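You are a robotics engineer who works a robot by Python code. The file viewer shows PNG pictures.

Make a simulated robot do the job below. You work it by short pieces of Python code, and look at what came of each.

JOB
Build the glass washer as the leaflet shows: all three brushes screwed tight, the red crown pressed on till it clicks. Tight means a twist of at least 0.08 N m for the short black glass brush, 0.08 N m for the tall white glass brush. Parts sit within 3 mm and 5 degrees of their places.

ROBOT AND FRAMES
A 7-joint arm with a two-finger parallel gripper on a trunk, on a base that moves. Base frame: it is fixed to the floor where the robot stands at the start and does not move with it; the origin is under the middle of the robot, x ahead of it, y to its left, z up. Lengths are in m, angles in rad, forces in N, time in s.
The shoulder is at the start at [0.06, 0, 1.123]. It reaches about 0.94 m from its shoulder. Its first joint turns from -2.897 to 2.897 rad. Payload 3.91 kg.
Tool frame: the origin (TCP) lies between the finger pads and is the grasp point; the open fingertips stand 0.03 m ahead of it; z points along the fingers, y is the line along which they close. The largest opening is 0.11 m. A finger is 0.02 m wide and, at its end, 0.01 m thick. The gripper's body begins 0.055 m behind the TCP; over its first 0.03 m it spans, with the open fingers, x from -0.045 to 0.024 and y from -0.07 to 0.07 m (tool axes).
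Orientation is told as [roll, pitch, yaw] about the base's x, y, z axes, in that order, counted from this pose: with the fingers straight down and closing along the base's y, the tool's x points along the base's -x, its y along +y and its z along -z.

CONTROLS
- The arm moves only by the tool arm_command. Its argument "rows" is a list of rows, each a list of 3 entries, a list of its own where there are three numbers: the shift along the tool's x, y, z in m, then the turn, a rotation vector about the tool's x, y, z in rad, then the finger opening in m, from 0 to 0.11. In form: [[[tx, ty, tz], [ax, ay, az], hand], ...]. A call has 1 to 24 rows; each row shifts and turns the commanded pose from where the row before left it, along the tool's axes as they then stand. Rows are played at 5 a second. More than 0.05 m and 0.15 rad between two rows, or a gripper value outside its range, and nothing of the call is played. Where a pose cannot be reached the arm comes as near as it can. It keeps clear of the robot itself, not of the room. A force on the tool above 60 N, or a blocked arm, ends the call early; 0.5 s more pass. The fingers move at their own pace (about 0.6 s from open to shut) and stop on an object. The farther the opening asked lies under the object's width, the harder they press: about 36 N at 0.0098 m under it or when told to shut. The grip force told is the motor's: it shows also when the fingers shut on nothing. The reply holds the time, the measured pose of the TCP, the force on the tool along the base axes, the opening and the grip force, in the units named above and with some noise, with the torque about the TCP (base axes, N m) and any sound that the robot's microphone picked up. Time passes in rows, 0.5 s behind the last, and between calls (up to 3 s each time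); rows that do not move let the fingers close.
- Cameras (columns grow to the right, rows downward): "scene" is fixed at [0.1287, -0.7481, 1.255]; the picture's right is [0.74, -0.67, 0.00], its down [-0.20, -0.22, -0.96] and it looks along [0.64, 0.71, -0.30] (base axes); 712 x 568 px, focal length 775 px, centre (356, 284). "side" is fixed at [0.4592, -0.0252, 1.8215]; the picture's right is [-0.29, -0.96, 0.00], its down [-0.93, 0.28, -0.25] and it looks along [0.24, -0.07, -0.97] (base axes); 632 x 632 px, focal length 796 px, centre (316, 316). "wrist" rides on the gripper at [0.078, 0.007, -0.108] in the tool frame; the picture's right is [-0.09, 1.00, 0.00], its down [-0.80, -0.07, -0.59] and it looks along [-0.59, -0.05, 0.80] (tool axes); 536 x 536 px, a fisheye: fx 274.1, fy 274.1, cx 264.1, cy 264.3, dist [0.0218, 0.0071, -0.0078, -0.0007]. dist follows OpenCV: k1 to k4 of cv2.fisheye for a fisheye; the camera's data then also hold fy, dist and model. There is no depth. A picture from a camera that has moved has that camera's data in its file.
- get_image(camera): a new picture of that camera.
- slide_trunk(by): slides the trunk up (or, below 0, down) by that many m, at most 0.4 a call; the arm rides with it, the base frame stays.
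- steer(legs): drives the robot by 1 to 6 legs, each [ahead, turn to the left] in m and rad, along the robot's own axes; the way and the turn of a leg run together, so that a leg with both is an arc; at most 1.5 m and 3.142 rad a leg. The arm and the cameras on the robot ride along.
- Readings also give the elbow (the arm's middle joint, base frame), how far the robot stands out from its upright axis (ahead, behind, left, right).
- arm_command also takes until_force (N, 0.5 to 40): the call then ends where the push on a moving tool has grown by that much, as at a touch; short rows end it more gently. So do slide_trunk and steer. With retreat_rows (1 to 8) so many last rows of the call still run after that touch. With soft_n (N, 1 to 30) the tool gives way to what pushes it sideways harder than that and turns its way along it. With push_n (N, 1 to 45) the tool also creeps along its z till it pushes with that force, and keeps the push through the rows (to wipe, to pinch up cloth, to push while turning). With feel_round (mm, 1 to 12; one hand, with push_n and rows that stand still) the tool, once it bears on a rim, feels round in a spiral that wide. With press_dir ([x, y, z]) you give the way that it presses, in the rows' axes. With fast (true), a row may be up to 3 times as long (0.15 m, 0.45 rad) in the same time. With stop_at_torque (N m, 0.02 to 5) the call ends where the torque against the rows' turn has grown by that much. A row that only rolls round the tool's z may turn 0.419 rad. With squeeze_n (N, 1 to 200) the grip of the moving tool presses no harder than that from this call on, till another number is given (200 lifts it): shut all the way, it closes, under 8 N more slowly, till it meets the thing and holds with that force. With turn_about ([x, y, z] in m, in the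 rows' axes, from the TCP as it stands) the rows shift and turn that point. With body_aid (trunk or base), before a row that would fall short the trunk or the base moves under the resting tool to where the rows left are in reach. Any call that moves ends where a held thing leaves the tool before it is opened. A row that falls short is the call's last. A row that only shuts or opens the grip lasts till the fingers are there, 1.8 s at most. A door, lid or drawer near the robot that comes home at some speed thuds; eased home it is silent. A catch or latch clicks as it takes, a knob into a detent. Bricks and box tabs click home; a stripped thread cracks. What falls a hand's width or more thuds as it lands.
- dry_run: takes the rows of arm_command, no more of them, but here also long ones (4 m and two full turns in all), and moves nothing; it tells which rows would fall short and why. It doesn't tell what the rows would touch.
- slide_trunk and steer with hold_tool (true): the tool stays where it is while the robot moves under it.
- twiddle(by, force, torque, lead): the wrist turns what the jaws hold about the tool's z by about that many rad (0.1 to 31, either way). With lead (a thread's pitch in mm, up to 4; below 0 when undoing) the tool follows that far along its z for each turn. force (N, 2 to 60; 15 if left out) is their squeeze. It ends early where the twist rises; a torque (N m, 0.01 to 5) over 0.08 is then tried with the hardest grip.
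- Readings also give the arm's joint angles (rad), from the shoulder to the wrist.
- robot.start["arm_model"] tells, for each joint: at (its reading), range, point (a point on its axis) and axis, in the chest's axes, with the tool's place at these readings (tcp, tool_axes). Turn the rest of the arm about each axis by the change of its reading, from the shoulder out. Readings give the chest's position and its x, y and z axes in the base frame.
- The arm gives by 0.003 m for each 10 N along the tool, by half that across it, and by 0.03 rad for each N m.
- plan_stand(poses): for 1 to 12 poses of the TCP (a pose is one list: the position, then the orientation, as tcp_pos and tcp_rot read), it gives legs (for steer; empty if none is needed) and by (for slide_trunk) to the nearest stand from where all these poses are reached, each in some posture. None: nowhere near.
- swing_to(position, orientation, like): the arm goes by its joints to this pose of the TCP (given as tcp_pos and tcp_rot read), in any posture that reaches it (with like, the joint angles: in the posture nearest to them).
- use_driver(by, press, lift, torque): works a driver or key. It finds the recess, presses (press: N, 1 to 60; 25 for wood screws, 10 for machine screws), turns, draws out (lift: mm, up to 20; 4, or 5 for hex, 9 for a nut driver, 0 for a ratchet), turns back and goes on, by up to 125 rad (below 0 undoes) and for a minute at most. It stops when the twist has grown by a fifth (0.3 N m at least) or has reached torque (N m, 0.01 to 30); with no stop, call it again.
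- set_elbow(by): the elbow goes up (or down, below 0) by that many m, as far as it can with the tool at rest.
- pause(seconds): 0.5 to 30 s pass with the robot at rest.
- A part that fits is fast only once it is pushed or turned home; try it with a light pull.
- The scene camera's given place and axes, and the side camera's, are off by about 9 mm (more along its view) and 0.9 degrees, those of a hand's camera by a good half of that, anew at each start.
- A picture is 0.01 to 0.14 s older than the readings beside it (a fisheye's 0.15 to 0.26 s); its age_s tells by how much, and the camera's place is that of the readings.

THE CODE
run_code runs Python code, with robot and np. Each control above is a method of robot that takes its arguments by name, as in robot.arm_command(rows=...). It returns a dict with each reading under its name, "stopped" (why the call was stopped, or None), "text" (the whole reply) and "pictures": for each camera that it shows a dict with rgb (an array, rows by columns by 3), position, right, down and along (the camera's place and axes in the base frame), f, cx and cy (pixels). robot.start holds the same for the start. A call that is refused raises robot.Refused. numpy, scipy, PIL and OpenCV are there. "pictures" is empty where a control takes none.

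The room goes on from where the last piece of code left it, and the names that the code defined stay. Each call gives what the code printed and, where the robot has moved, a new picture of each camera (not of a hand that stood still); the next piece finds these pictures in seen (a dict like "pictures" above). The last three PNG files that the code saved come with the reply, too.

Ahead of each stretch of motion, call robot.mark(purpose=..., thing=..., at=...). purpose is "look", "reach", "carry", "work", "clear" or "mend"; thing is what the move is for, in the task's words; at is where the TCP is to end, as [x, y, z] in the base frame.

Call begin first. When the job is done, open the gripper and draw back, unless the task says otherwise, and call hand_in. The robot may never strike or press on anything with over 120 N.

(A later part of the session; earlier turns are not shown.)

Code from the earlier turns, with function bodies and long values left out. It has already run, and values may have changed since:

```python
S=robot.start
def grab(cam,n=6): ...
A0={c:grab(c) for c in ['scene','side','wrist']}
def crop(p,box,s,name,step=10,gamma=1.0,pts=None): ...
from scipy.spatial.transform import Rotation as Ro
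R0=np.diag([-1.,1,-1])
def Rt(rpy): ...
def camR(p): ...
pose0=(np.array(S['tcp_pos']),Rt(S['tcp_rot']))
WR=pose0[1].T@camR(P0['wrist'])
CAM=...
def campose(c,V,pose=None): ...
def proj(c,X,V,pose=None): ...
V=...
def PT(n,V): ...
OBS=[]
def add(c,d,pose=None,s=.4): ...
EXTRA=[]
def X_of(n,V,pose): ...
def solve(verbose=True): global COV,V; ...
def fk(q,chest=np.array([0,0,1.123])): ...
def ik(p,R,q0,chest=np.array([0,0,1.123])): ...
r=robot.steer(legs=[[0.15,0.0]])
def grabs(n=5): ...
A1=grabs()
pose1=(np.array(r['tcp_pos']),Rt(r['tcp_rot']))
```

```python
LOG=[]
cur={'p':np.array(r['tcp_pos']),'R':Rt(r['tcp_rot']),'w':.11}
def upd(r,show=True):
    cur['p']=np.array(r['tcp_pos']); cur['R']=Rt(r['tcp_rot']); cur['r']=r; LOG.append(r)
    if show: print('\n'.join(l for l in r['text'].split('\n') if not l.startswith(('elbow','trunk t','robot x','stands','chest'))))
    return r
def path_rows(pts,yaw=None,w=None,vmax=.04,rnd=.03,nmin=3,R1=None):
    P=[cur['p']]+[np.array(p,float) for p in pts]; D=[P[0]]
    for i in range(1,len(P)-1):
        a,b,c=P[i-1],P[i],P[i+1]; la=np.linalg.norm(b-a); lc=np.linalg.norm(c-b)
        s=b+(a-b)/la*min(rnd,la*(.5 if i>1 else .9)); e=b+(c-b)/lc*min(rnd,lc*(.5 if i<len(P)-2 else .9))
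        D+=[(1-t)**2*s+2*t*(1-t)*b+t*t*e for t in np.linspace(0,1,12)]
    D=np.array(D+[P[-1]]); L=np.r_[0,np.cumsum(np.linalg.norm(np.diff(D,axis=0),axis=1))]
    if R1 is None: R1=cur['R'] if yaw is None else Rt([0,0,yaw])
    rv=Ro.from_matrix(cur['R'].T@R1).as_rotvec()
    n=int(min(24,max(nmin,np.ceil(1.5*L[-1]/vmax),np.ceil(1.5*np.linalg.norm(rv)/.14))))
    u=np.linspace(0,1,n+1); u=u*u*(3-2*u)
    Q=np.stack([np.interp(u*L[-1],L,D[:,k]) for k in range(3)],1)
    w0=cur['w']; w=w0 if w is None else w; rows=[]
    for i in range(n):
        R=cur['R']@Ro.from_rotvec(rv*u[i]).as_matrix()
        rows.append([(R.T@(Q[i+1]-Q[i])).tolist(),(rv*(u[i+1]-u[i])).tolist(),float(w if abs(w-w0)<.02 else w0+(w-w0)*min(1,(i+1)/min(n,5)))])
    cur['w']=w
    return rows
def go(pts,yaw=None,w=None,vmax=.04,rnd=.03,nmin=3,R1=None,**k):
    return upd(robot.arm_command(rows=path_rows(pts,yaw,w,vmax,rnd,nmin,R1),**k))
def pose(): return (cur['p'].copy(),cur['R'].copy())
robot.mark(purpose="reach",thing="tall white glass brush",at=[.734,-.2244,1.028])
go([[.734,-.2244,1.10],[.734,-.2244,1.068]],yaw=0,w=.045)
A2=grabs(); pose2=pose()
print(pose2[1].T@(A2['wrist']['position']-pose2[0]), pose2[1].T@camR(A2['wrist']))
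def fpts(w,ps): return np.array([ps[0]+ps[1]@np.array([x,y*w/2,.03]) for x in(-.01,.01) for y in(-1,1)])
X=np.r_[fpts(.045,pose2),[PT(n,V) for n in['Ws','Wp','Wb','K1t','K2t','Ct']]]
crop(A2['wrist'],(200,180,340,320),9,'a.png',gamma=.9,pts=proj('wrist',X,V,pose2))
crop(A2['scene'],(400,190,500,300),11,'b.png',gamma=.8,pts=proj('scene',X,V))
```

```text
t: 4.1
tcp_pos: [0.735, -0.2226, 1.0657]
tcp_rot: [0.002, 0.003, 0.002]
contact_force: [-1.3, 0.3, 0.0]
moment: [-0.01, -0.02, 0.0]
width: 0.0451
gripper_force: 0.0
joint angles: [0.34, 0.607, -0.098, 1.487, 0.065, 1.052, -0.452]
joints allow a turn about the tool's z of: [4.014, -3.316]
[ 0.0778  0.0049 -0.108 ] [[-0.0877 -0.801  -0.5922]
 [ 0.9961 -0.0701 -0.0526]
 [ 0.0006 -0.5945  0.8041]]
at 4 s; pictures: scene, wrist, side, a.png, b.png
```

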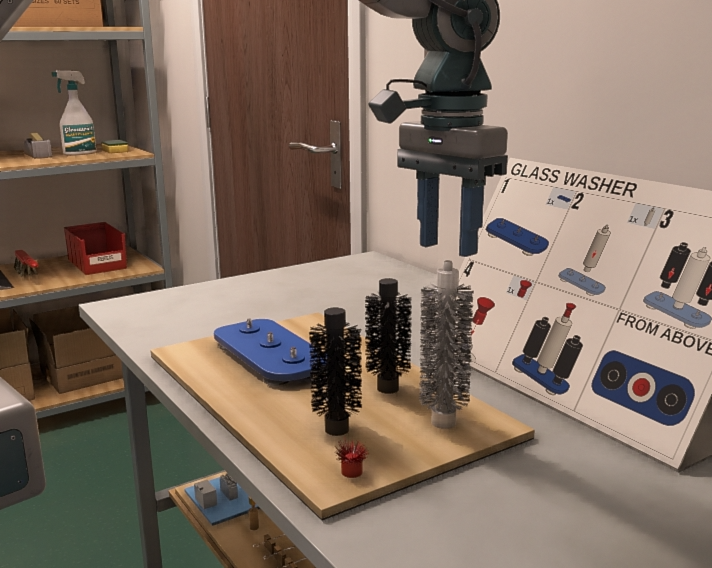

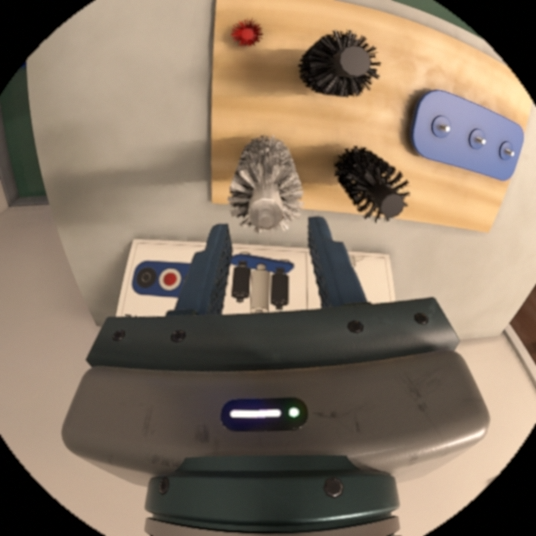

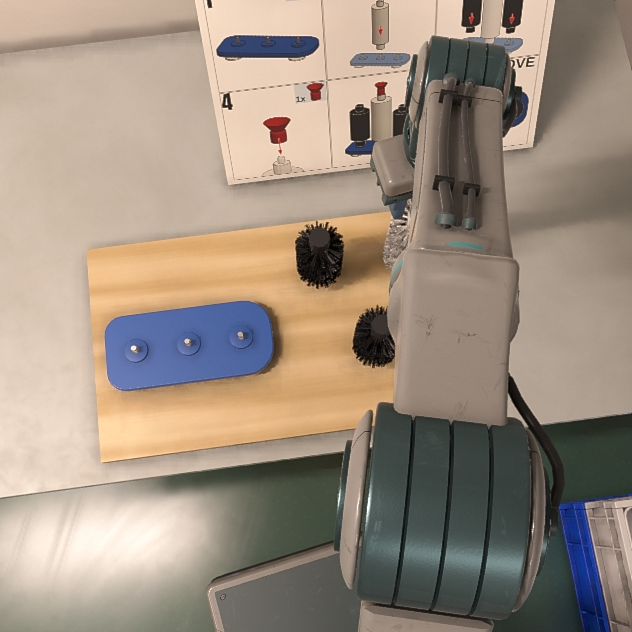

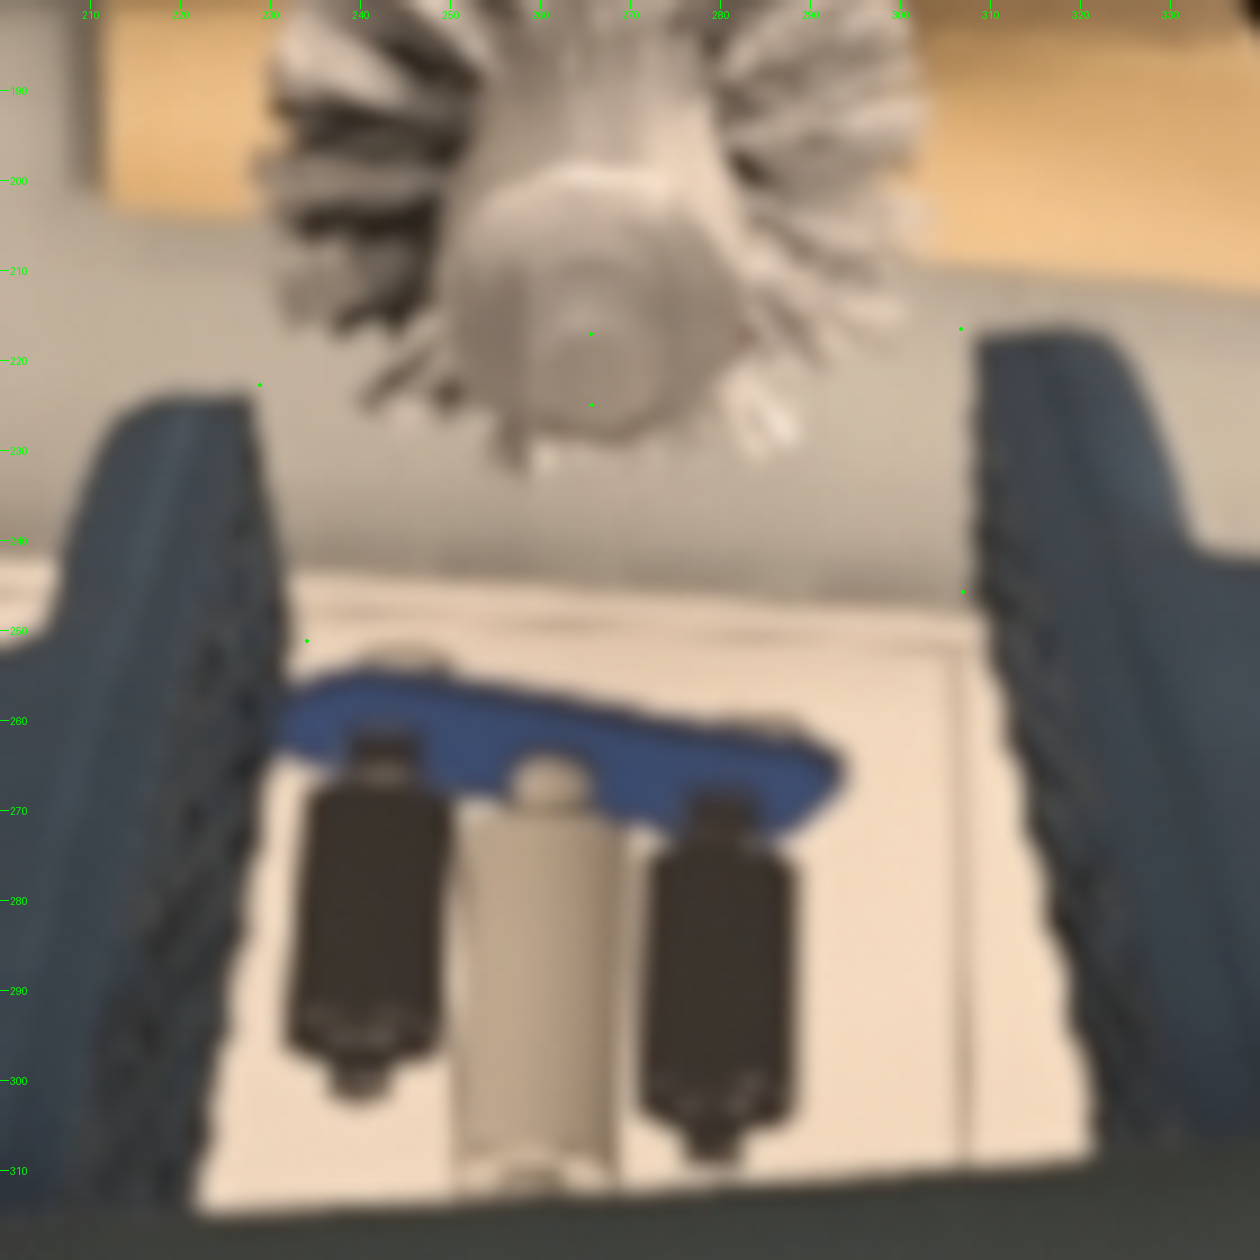

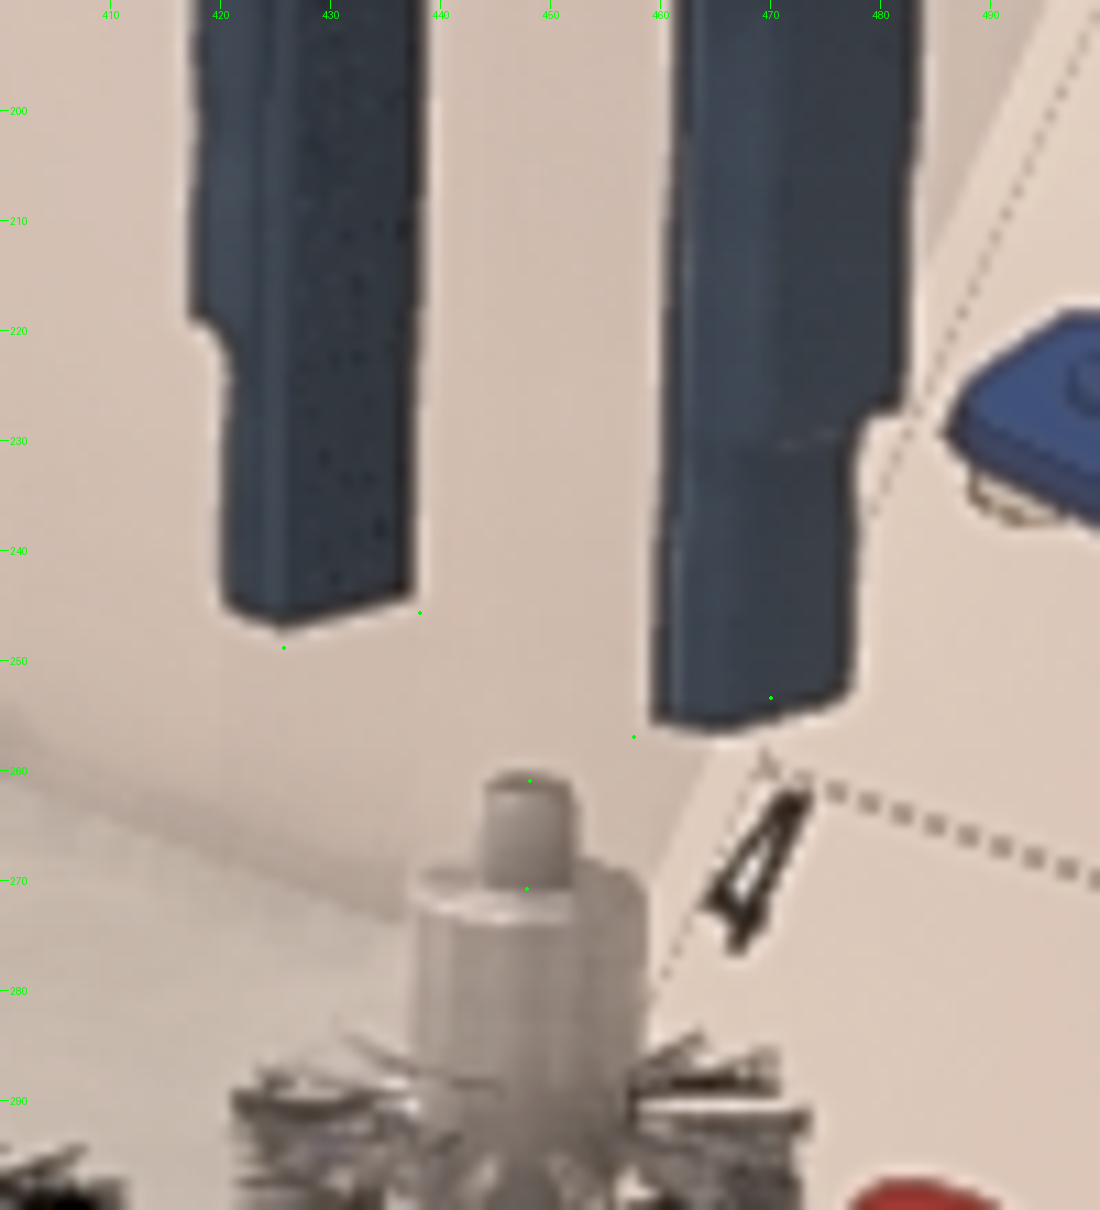

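```python
crop(A2['wrist'],(400,85,530,190),11,'a.png',gamma=.9)
crop(A2['wrist'],(220,10,420,240),6,'b.png',gamma=.7)
for A,ps in((A0,pose0),(A1,pose1),(A2,pose2)):
    R=camR(A['wrist'])@WR.T
    print(A['wrist']['position']-R@np.array([.078,.0066,-.1076]),ps[0],Ro.from_matrix(R@R0).as_euler('xyz'))
print(fk(np.array(cur['r']['joint angles']),np.array([.1523,0,1.123]))[0],cur['r']['text'])
```

```text
[ 0.377  -0.1653  1.1784] [ 0.3773 -0.1651  1.1796] [-0.001  0.002  0.001]
[ 0.5292 -0.1656  1.1788] [ 0.5295 -0.1648  1.1794] [-0.0017  0.0028  0.0023]
[ 0.7351 -0.2244  1.066 ] [ 0.735  -0.2226  1.0657] [0.0001 0.0041 0.0036]
[ 0.7353 -0.2248  1.0676] t: 4.1
tcp_pos: [0.735, -0.2226, 1.0657]
tcp_rot: [0.002, 0.003, 0.002]
contact_force: [-1.3, 0.3, 0.0]
moment: [-0.01, -0.02, 0.0]
width: 0.0451
gripper_force: 0.0
joint angles: [0.34, 0.607, -0.098, 1.487, 0.065, 1.052, -0.452]
elbow: [0.4469, -0.0852, 1.4161]
joints allow a turn about the tool's z of: [4.014, -3.316]
trunk travel left (down, up): [-0.568, 0.042]
robot x, y, heading: [0.1533, 0.0003, 0.002]
stands out: [0.639, 0.25, 0.258, 0.281]
chest position: [0.1529, -0.0008, 1.122]
chest axes: [[1.0, 0.0019, -0.0001], [-0.0019, 1.0, 0.0], [0.0001, 0.0, 1.0]]
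at 4 s; pictures: a.png, b.png
```

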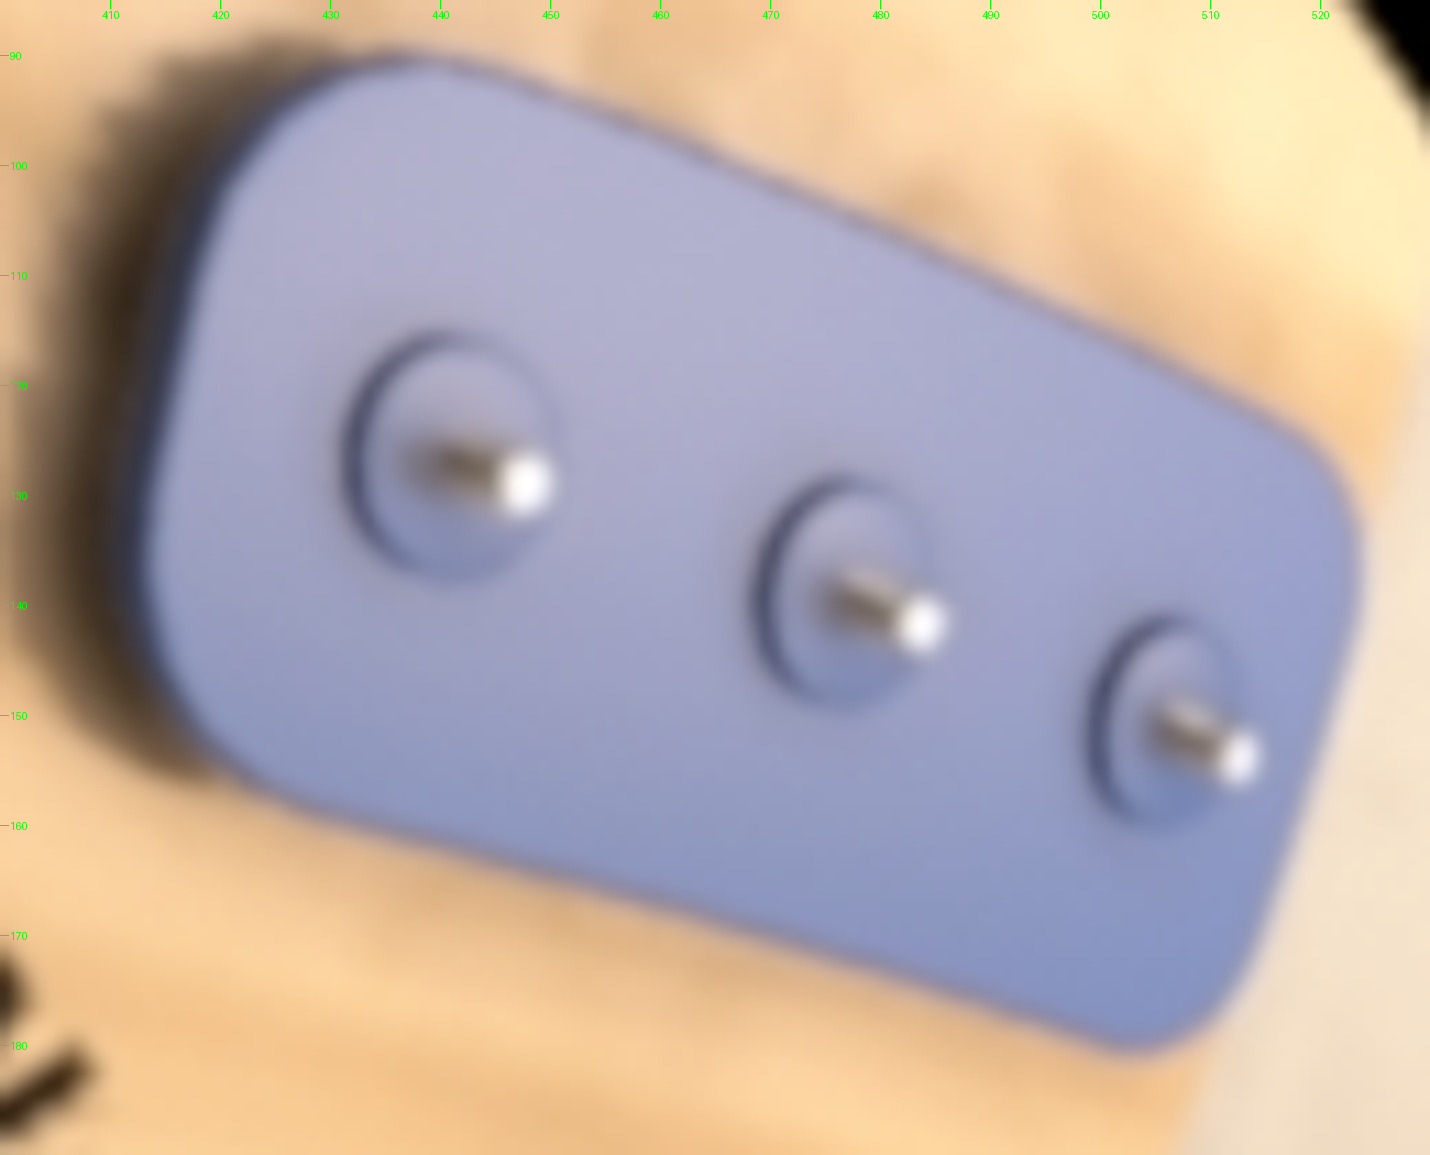

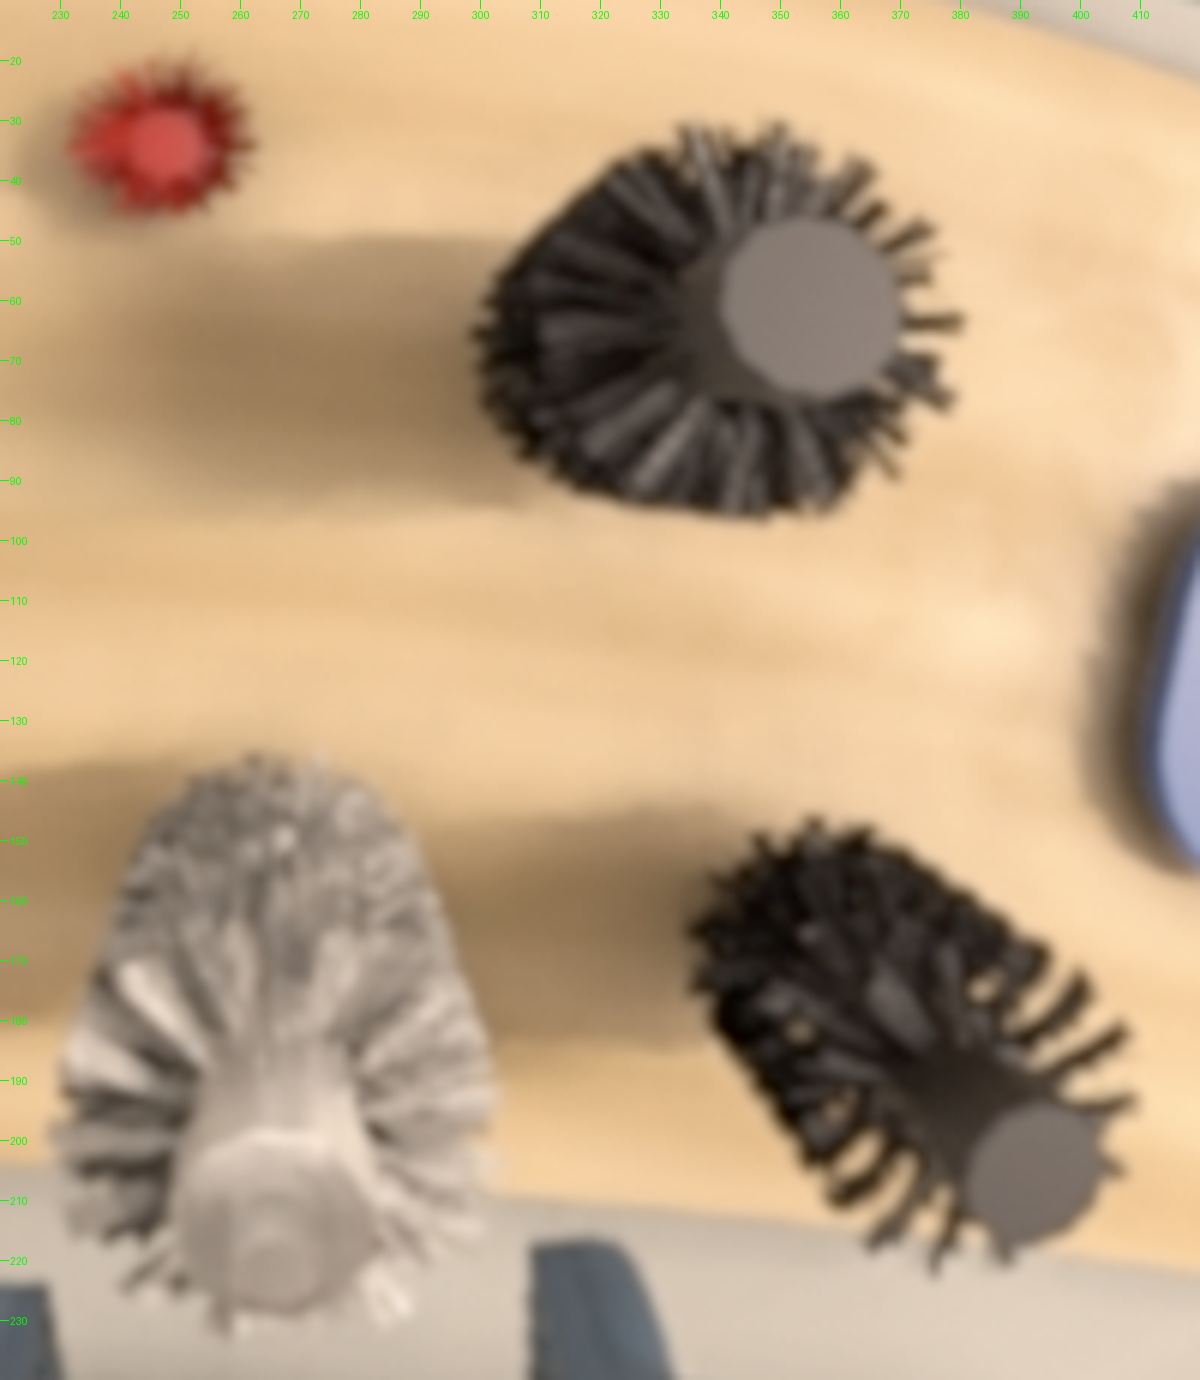

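```python
Wp=np.array([.078,.0064,-.1073])
WR=Ro.from_matrix([ps[1].T@camR(A['wrist']) for A,ps in((A0,pose0),(A1,pose1),(A2,pose2))]).mean().as_matrix()
CAM['wrist']=(Wp,WR)
def cpose(pw):
    R=camR(pw)@WR.T; return (pw['position']-R@Wp,R)
POS={'0':cpose(A0['wrist']),'1':cpose(A1['wrist']),'2':cpose(A2['wrist'])}
OBS=[(c,n,uv,(None if ps is None else '0' if ps is pose0 else '1'),s) for c,n,uv,ps,s in OBS if not(isinstance(n,tuple) and n[1]==-.065)]
OBS=[(c,n,uv,ps,.7 if isinstance(n,tuple) else s) for c,n,uv,ps,s in OBS]
V['fg']=np.array([0,.001,0.]); EXTRA.append(lambda v:(v['fg']-[0,.0005,0])/[.001,.001,.0007])
def regpose(k,pw=None):
    if pw is not None: POS[k]=cpose(pw)
    if 'p'+k not in V:
        V['p'+k]=np.zeros(6); EXTRA.append(lambda v,k=k:v['p'+k]/np.array([.0004]*3+[.0015]*3))
for k in list(POS): regpose(k)
def PS(k,V):
    if k is None or not isinstance(k,str): return k
    d=V['p'+k]; return (POS[k][0]+d[:3],Ro.from_rotvec(d[3:]).as_matrix()@POS[k][1])
_proj=proj
def proj(c,X,V,pose=None): return _proj(c,X,V,PS(pose,V))
def X_of(n,V,pose):
    if callable(n): return n(V)
    if isinstance(n,tuple):
        ps=PS(pose,V); return ps[0]+ps[1]@(np.array(n)+np.sign(n)*V['fg'])
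    return PT(n,V)
add('wrist',dict(S3=(447.7,128.9),S2=(483.8,141.7),S1=(512.5,153.9),B3=(441.9,126.9),Ct=(247.8,34.2),K1t=(355.3,60.8),K2t=(392,205.6),Ws=(265.8,214),Wp=(265.2,221.7),cfr=(211.2,203.2)),'2',.45)
h=.0225
add('wrist',{(.01,-h,.03):(228,223.9),(.01,h,.03):(308.3,217.3),(-.01,-h,.03):(232.7,251),(-.01,h,.03):(308.2,245)},'2',.7)
add('scene',{(.01,h,.03):(425.8,247.3),(-.01,h,.03):(437.6,244.3),(.01,-h,.03):(459,255.8)},'2',.5)
solve()
print(PS('2',V)[0],Ro.from_matrix(PS('2',V)[1]@R0).as_euler('xyz'))
```

```text
c_scene [ 0.0005  0.0054 -0.0068 -0.005  -0.0037  0.0095] +- [0.0018 0.0012 0.0015 0.0013 0.0022 0.0012]
c_side [ 0.0035 -0.0003 -0.0063 -0.0031 -0.0021  0.0002] +- [0.0025 0.0024 0.0021 0.0026 0.0028 0.0023]
c_wrist [-0.0014 -0.0004 -0.0069  0.0006 -0.0055 -0.0017] +- [0.0004 0.0005 0.0009 0.0019 0.0019 0.0021]
zb [0.8313] +- [0.001]
S2 [0.7029 0.0664] +- [0.0009 0.0009]
Sd [0.0103 0.0651] +- [0.0002 0.0003]
hS [0.0376 0.0233] +- [0.0005 0.0005]
K1 [ 0.6325 -0.1549] +- [0.0005 0.0005]
K2 [ 0.7492 -0.118 ] +- [0.0007 0.0006]
W [ 0.7325 -0.2262] +- [0.0005 0.0004]
C [ 0.5851 -0.233 ] +- [0.0006 0.0006]
h [0.1425 0.1821 0.1932 0.0188] +- [0.0005 0.0006 0.0006 0.0005]
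bd [ 0.5197 -0.2632  0.7949 -0.3071  0.5944  0.2096  0.8702  0.1656] +- [0.0006 0.0007 0.0009 0.0007 0.0012 0.0013 0.0015 0.0014]
fg [-0.0004  0.0012  0.0001] +- [0.0002 0.0002 0.0007]
p0 [ 0.0001 -0.0001  0.0002 -0.0004 -0.001  -0.0004] +- [0.0004 0.0004 0.0004 0.0014 0.0014 0.0014]
p1 [-0.      0.0001 -0.0003  0.0006  0.0002  0.0004] +- [0.0003 0.0004 0.0003 0.0012 0.0013 0.0013]
p2 [-0.0001  0.      0.0001 -0.0005  0.0008 -0.0002] +- [0.0004 0.0004 0.0003 0.0013 0.0014 0.0013]
scene K2b [-0.0203  0.6672]
wrist cnl [-0.8951  0.3172]
21.670955906613727
[ 0.7351 -0.2241  1.0664] [0.0005 0.0043 0.0027]
at 4 s; pictures: none, as the robot has not moved
```

```python
def sync():
    pw=robot.get_image(camera='wrist')['pictures']['wrist']; cur['p'],cur['R']=cpose(pw)
    print('pose',cur['p'],Ro.from_matrix(cur['R']@R0).as_euler('xyz')); return pose()
def circ(c,r,n=24,R=np.eye(3)): 
    a=np.linspace(0,2*np.pi,n,endpoint=False); return np.array(c)+r*np.stack([np.cos(a),np.sin(a),0*a],1)@R.T
def fpts(w,ps): return np.array([ps[0]+ps[1]@(np.array([x,y*w/2,.03])+np.sign([x,y,1])*V['fg']) for x in(-.01,.01) for y in(-1,1)])
sync()
robot.mark(purpose="reach",thing="tall white glass brush",at=[.7325,-.2262,1.0265])
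go([[.7325,-.2262,1.05],[.7325,-.2262,1.0265]],yaw=0,w=.036,nmin=5)
A3=grabs(); ps=sync()
X=np.r_[fpts(.036,ps),circ(PT('Ws',V),.0118),circ(PT('Wp',V),.005,12)]
crop(A3['wrist'],(210,180,330,300),9,'a.png',gamma=.9,pts=proj('wrist',X,V,ps))
crop(A3['scene'],(400,220,500,310),11,'b.png',gamma=.8,pts=proj('scene',X,V))
```

```text
pose [ 0.7351 -0.2242  1.0663] [0.001  0.0035 0.003 ]
t: 5.3
tcp_pos: [0.7335, -0.2257, 1.0268]
tcp_rot: [-0.005, -0.003, -0.002]
contact_force: [-0.1, 0.0, 0.3]
moment: [-0.03, 0.01, 0.02]
width: 0.0361
gripper_force: 0.1
joint angles: [0.344, 0.648, -0.096, 1.541, 0.068, 0.953, -0.459]
joints allow a turn about the tool's z of: [4.014, -3.316]
pose [ 0.7307 -0.2261  1.0277] [-0.0045 -0.0031  0.0004]
at 5 s; pictures: scene, wrist, side, a.png, b.png
```

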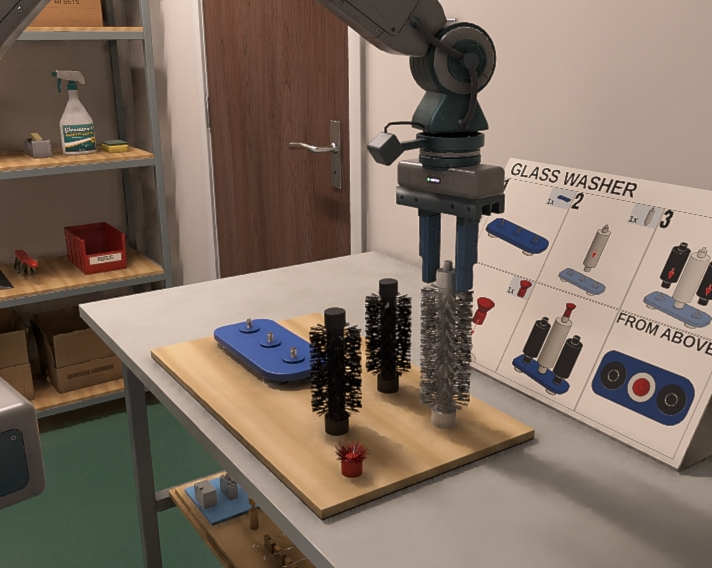

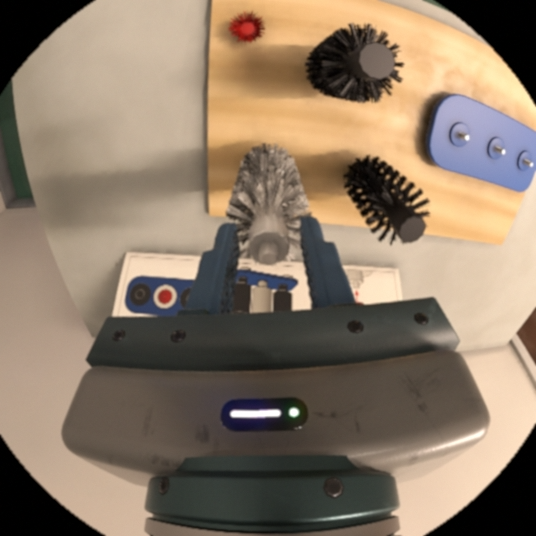

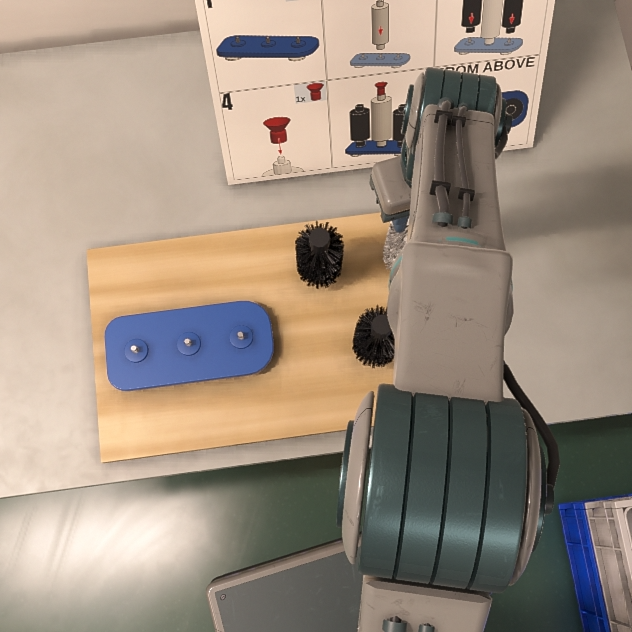

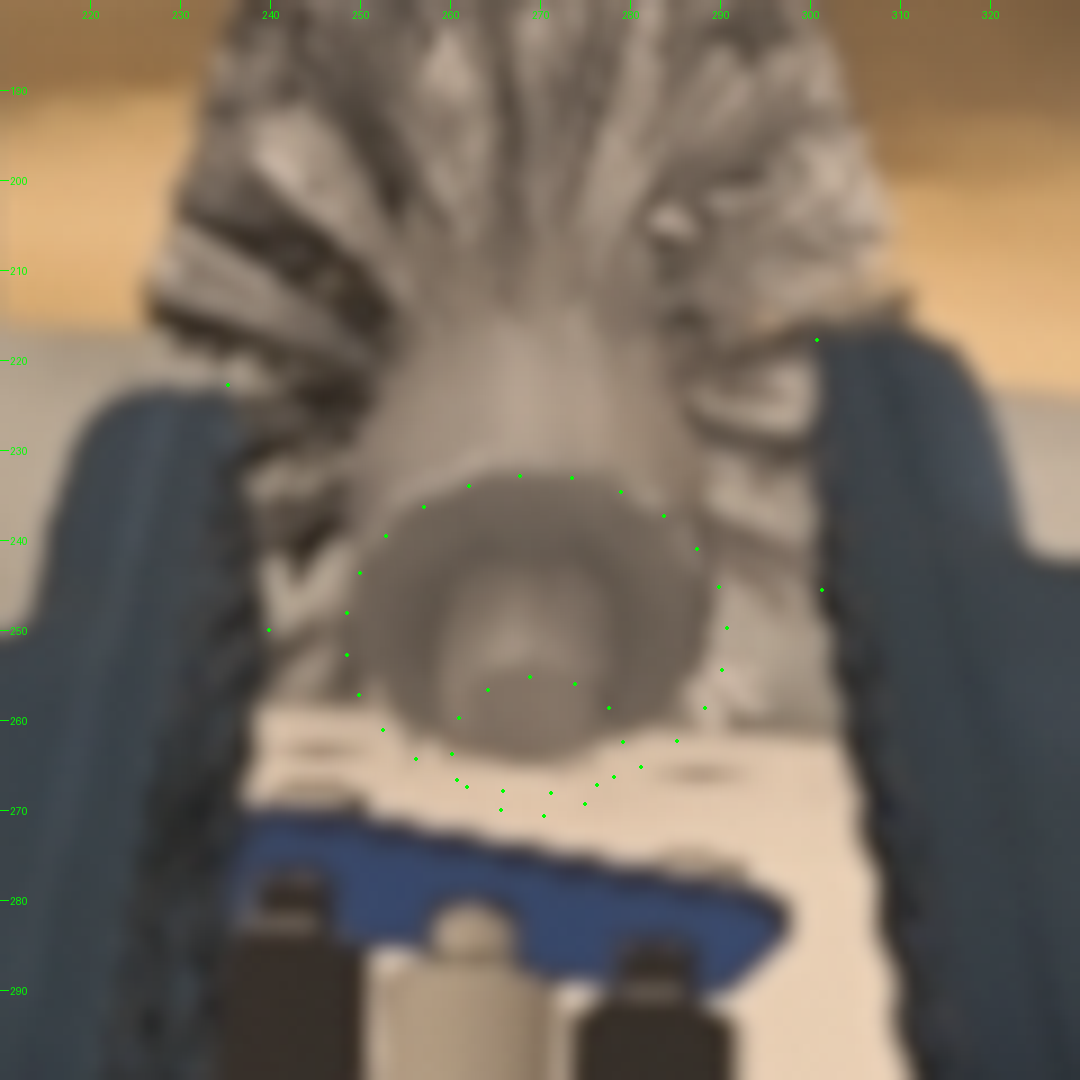

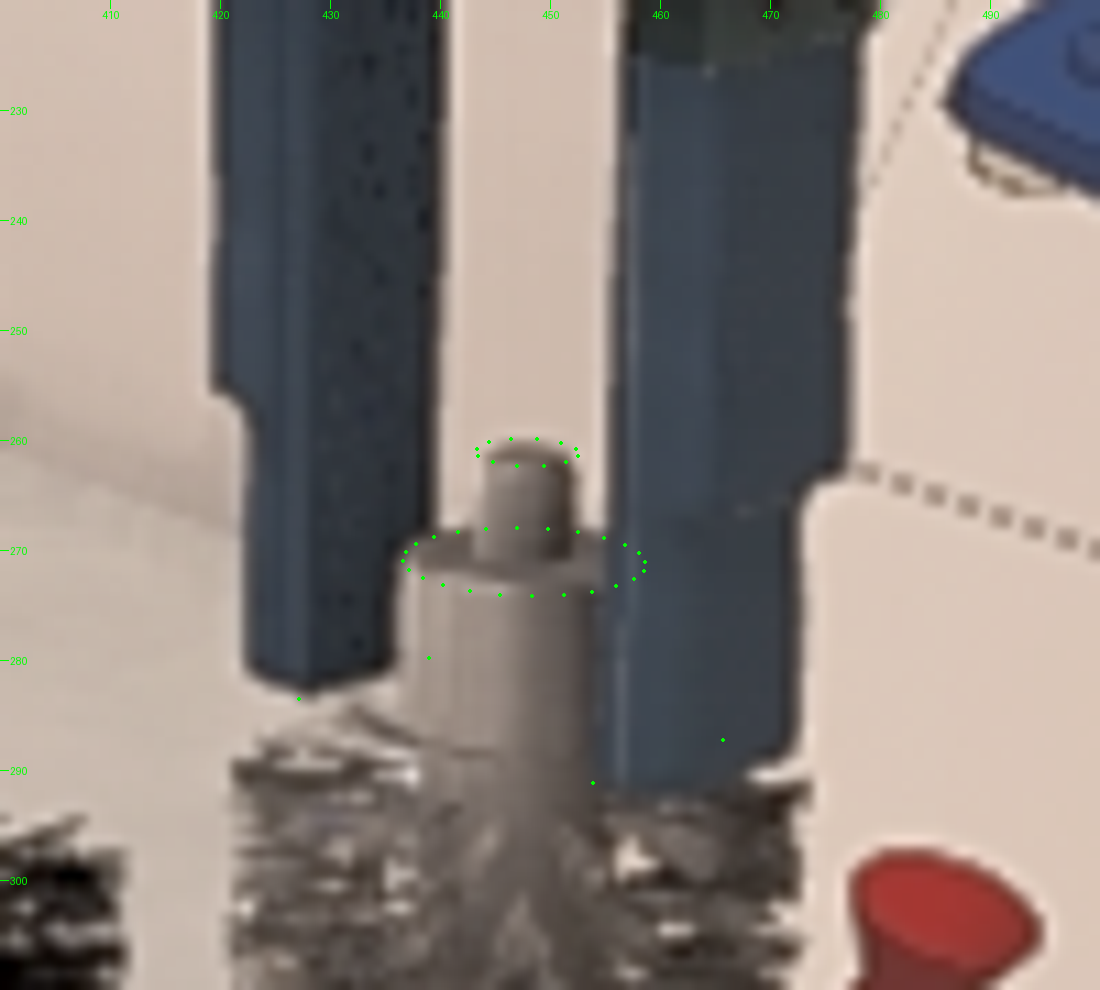

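```python
def blob(p,uv,rad=4):
    g=p['rgb'].astype(float); g=g[...,0]
    u,v=uv
    yy,xx=np.mgrid[:g.shape[0],:g.shape[1]]+.5
    for i in range(4):
        m=(xx-u)**2+(yy-v)**2<rad**2; t=g[m].max(); b=np.percentile(g[m],40)
        w=np.clip(g-(b+.3*(t-b)),0,None)*m; u,v=(w*xx).sum()/w.sum(),(w*yy).sum()/w.sum()
    return np.array([u,v])
def mixpose(pw,r):
    a=cpose(pw); return ((a[0]+np.array(r['tcp_pos']))/2,Ro.from_matrix([a[1],Rt(r['tcp_rot'])]).mean().as_matrix())
EXTRA[:]=EXTRA[:1]
def regpose(k,pw,r):
    POS[k]=mixpose(pw,r); V['p'+k]=np.zeros(6); EXTRA.append(lambda v,k=k:v['p'+k]/np.array([.0006]*3+[.0015]*3))
regpose('0',A0['wrist'],S);regpose('1',A1['wrist'],r);regpose('2',A2['wrist'],LOG[0]);regpose('3',A3['wrist'],LOG[1])
for k,rr in zip('123',(r,LOG[0],LOG[1])):
    f=fk(np.array(rr['joint angles']),np.array([.1523,0,1.123])); print(f[0],POS[k][0],Ro.from_matrix(f[1]@R0).as_euler('xyz'),rr['chest position'])
X=np.array([PT(n,V) for n in['S1','S2','S3','K1t','K2t','Ct','cfr']])
print(proj('wrist',X,V,'3'))
crop(A3['wrist'],(420,95,536,200),10,'a.png',gamma=.9)
crop(A3['wrist'],(195,5,435,255),5,'b.png',gamma=.7)
```

```text
[ 0.5295 -0.1653  1.1797] [ 0.5294 -0.1651  1.1793] [ 0.0009 -0.0009 -0.0006] [0.1533, -0.0008, 1.122]
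[ 0.7353 -0.2248  1.0676] [ 0.7351 -0.2234  1.066 ] [ 0.001   0.0009 -0.0009] [0.1529, -0.0008, 1.122]
[ 0.7321 -0.2263  1.0273] [ 0.7321 -0.2259  1.0272] [-0.0035 -0.0016 -0.0009] [0.153, -0.0009, 1.122]
[[532.7409 164.2759]
 [504.6921 151.4062]
 [468.354  137.2047]
 [378.4912  59.5107]
 [413.6684 230.3221]
 [247.3605  27.3059]
 [208.7491 216.0316]]
at 5 s; pictures: a.png, b.png
```

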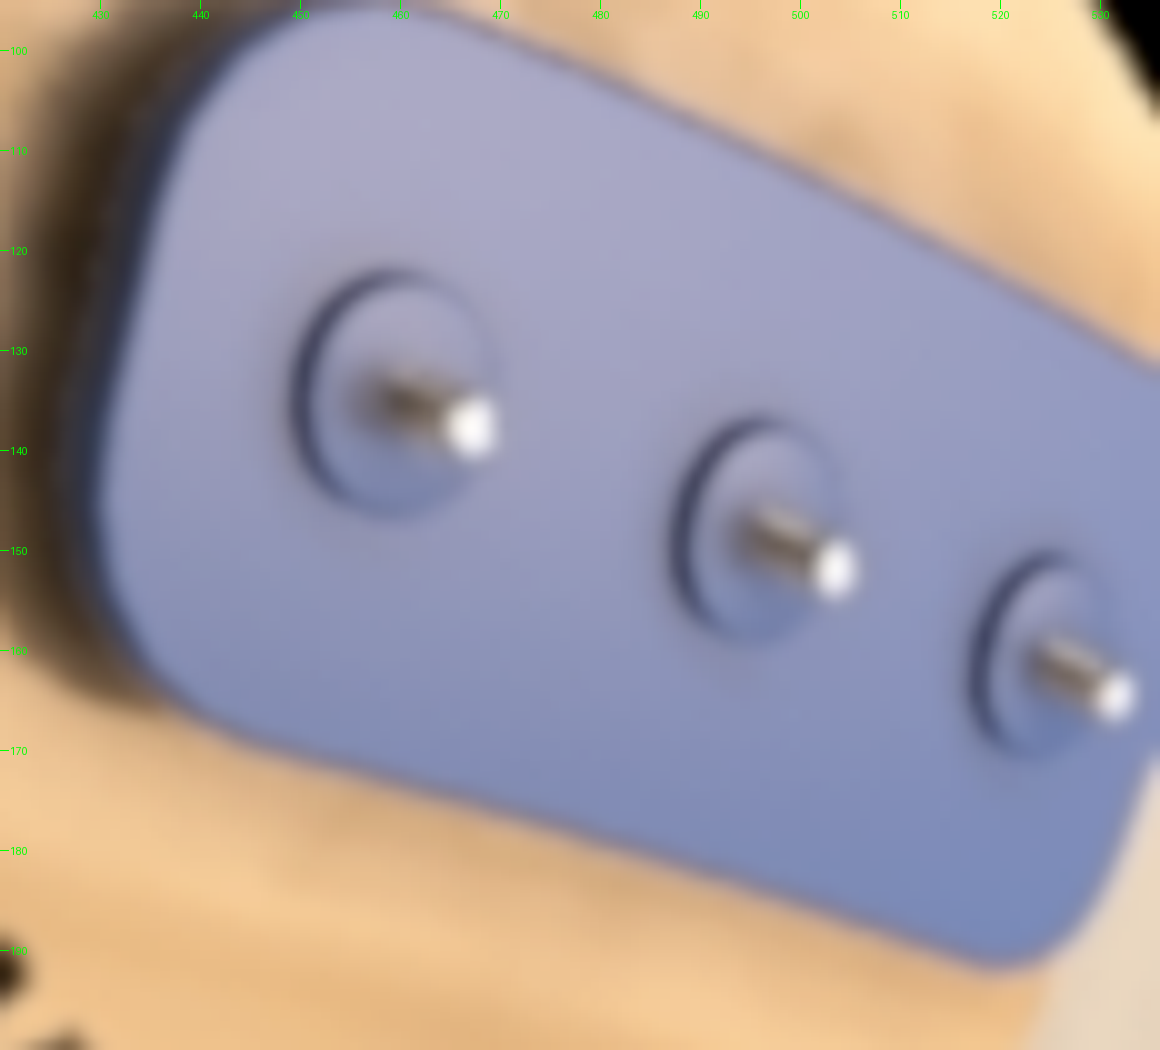

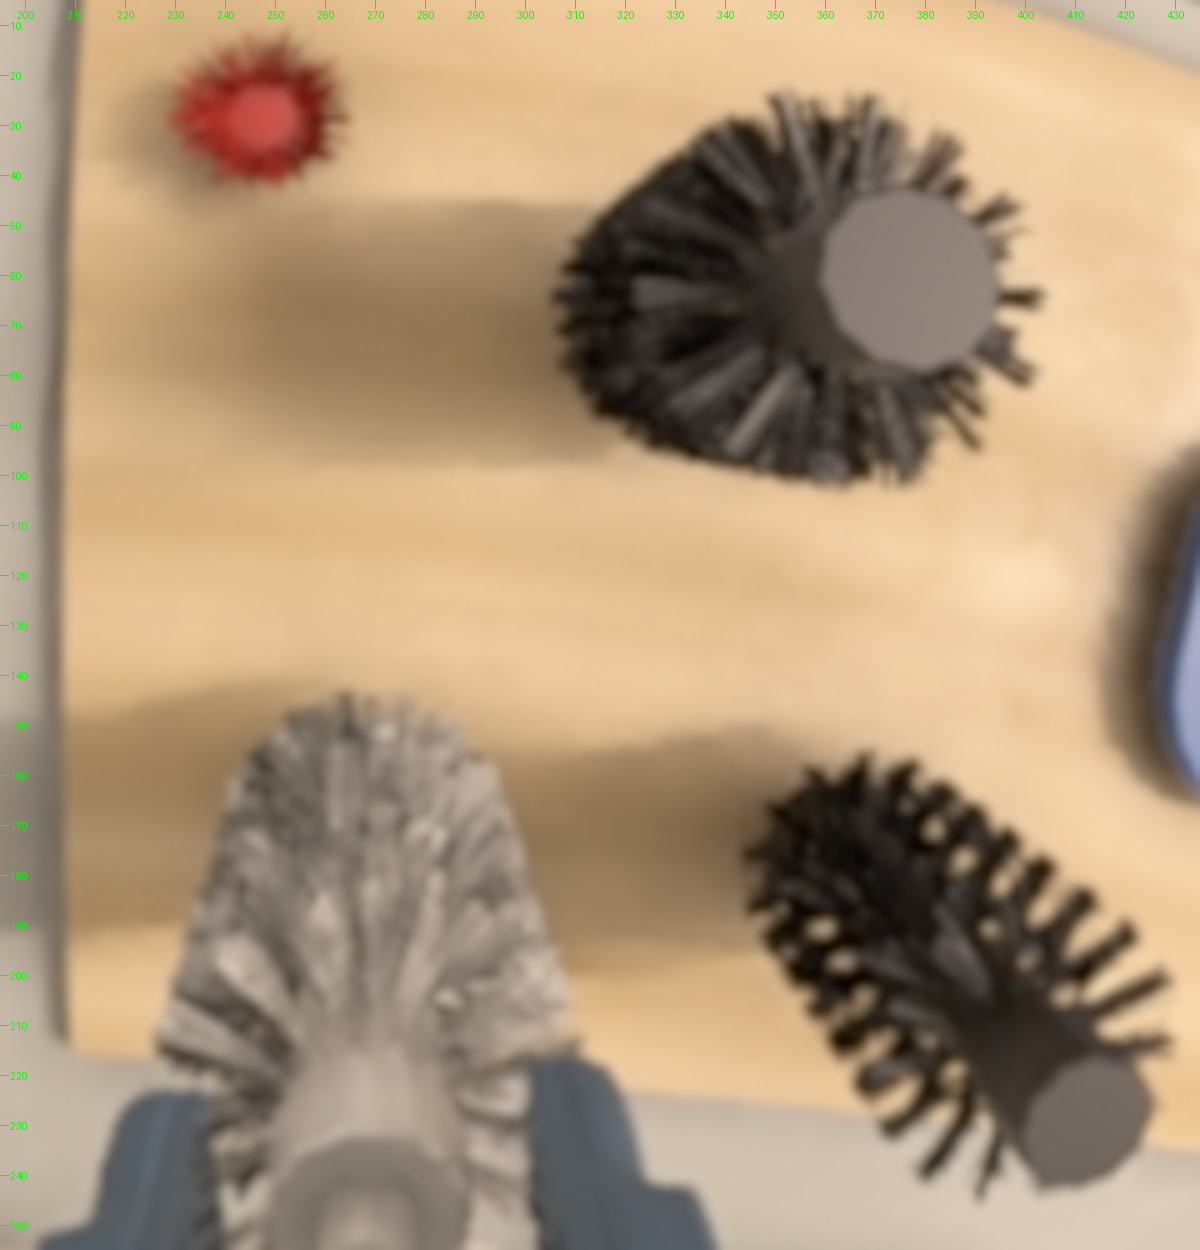

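```python
add('wrist',dict(S3=(467.1,137.7),S2=(503.5,151.8),S1=(531.5,164.5),Ct=(247.7,28.6),K1t=(377,61),K2t=(412.7,229.6),Ws=(268.6,248.6),cfr=(208.5,215.8)),'3',.45)
h=.018
add('scene',{(.01,h,.03):(427.8,283.3),(.01,-h,.03):(454.4,291.2)},'3',.5)
solve()
ps=PS('3',V); print(ps[0],Ro.from_matrix(ps[1]@R0).as_euler('xyz'),ps[1].T@(PT('Ws',V)-ps[0]))
```

```text
c_scene [ 0.0008  0.0052 -0.0065 -0.0054 -0.0044  0.0101] +- [0.0018 0.0012 0.0016 0.0013 0.0022 0.0012]
c_side [ 0.0035 -0.0003 -0.0065 -0.0035 -0.0024  0.0002] +- [0.0025 0.0024 0.0022 0.0025 0.0027 0.0022]
c_wrist [-0.0015 -0.0001 -0.0076  0.0016 -0.005  -0.002 ] +- [0.0003 0.0005 0.0008 0.0018 0.0018 0.002 ]
zb [0.8312] +- [0.001]
S2 [0.7027 0.0669] +- [0.0009 0.0009]
Sd [0.0103 0.0652] +- [0.0002 0.0003]
hS [0.0375 0.0233] +- [0.0005 0.0005]
K1 [ 0.6324 -0.1545] +- [0.0005 0.0005]
K2 [ 0.749  -0.1175] +- [0.0007 0.0006]
W [ 0.7323 -0.2259] +- [0.0005 0.0005]
C [ 0.585  -0.2325] +- [0.0006 0.0006]
h [0.1424 0.1819 0.1932 0.0187] +- [0.0005 0.0006 0.0006 0.0005]
bd [ 0.5195 -0.2629  0.7945 -0.3068  0.5941  0.2101  0.87    0.1661] +- [0.0006 0.0007 0.0008 0.0007 0.0011 0.0014 0.0014 0.0014]
fg [-0.0004  0.0013  0.0001] +- [0.0002 0.0002 0.0007]
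p0 [ 0.0002 -0.0001  0.0001 -0.0004 -0.001  -0.0003] +- [0.0005 0.0005 0.0005 0.0014 0.0014 0.0014]
p1 [ 0.      0.0002 -0.0006  0.0004  0.0002  0.0001] +- [0.0004 0.0005 0.0004 0.0012 0.0013 0.0012]
p2 [ 0.0001 -0.0004 -0.     -0.0015  0.0001 -0.0005] +- [0.0004 0.0004 0.0004 0.0013 0.0013 0.0012]
p3 [-0.0002  0.0005  0.0005  0.0009  0.0008  0.0006] +- [0.0004 0.0005 0.0005 0.0012 0.0014 0.0012]
scene K2b [-0.0518  0.6215]
wrist cnl [-1.0161  0.3851]
27.201399045093996
[ 0.7319 -0.2254  1.0278] [-0.0038 -0.0023 -0.0002] [-0.0004 -0.0005  0.0146]
at 5 s; pictures: none, as the robot has not moved
```

```python
Z=[0,0,0]
upd(robot.arm_command(rows=[[Z,Z,0.0]],squeeze_n=30)); cur['w']=0.0
A4=grabs(3)
crop(A4['wrist'],(210,130,330,300),7,'a.png',gamma=.9)
crop(A4['scene'],(400,240,500,440),6,'b.png',gamma=.8)
```

```text
t: 6.3
tcp_pos: [0.7315, -0.2261, 1.0275]
tcp_rot: [0.001, -0.008, 0.0]
contact_force: [-0.5, -0.5, 0.4]
mean force: [-0.18, -0.13, 0.33]
moment: [-0.03, -0.03, 0.01]
width: 0.0227
gripper_force: 27.7
joint angles: [0.351, 0.644, -0.093, 1.545, 0.075, 0.948, -0.466]
joints allow a turn about the tool's z of: [4.014, -3.316]
at 6 s; pictures: scene, wrist, side, a.png, b.png
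```

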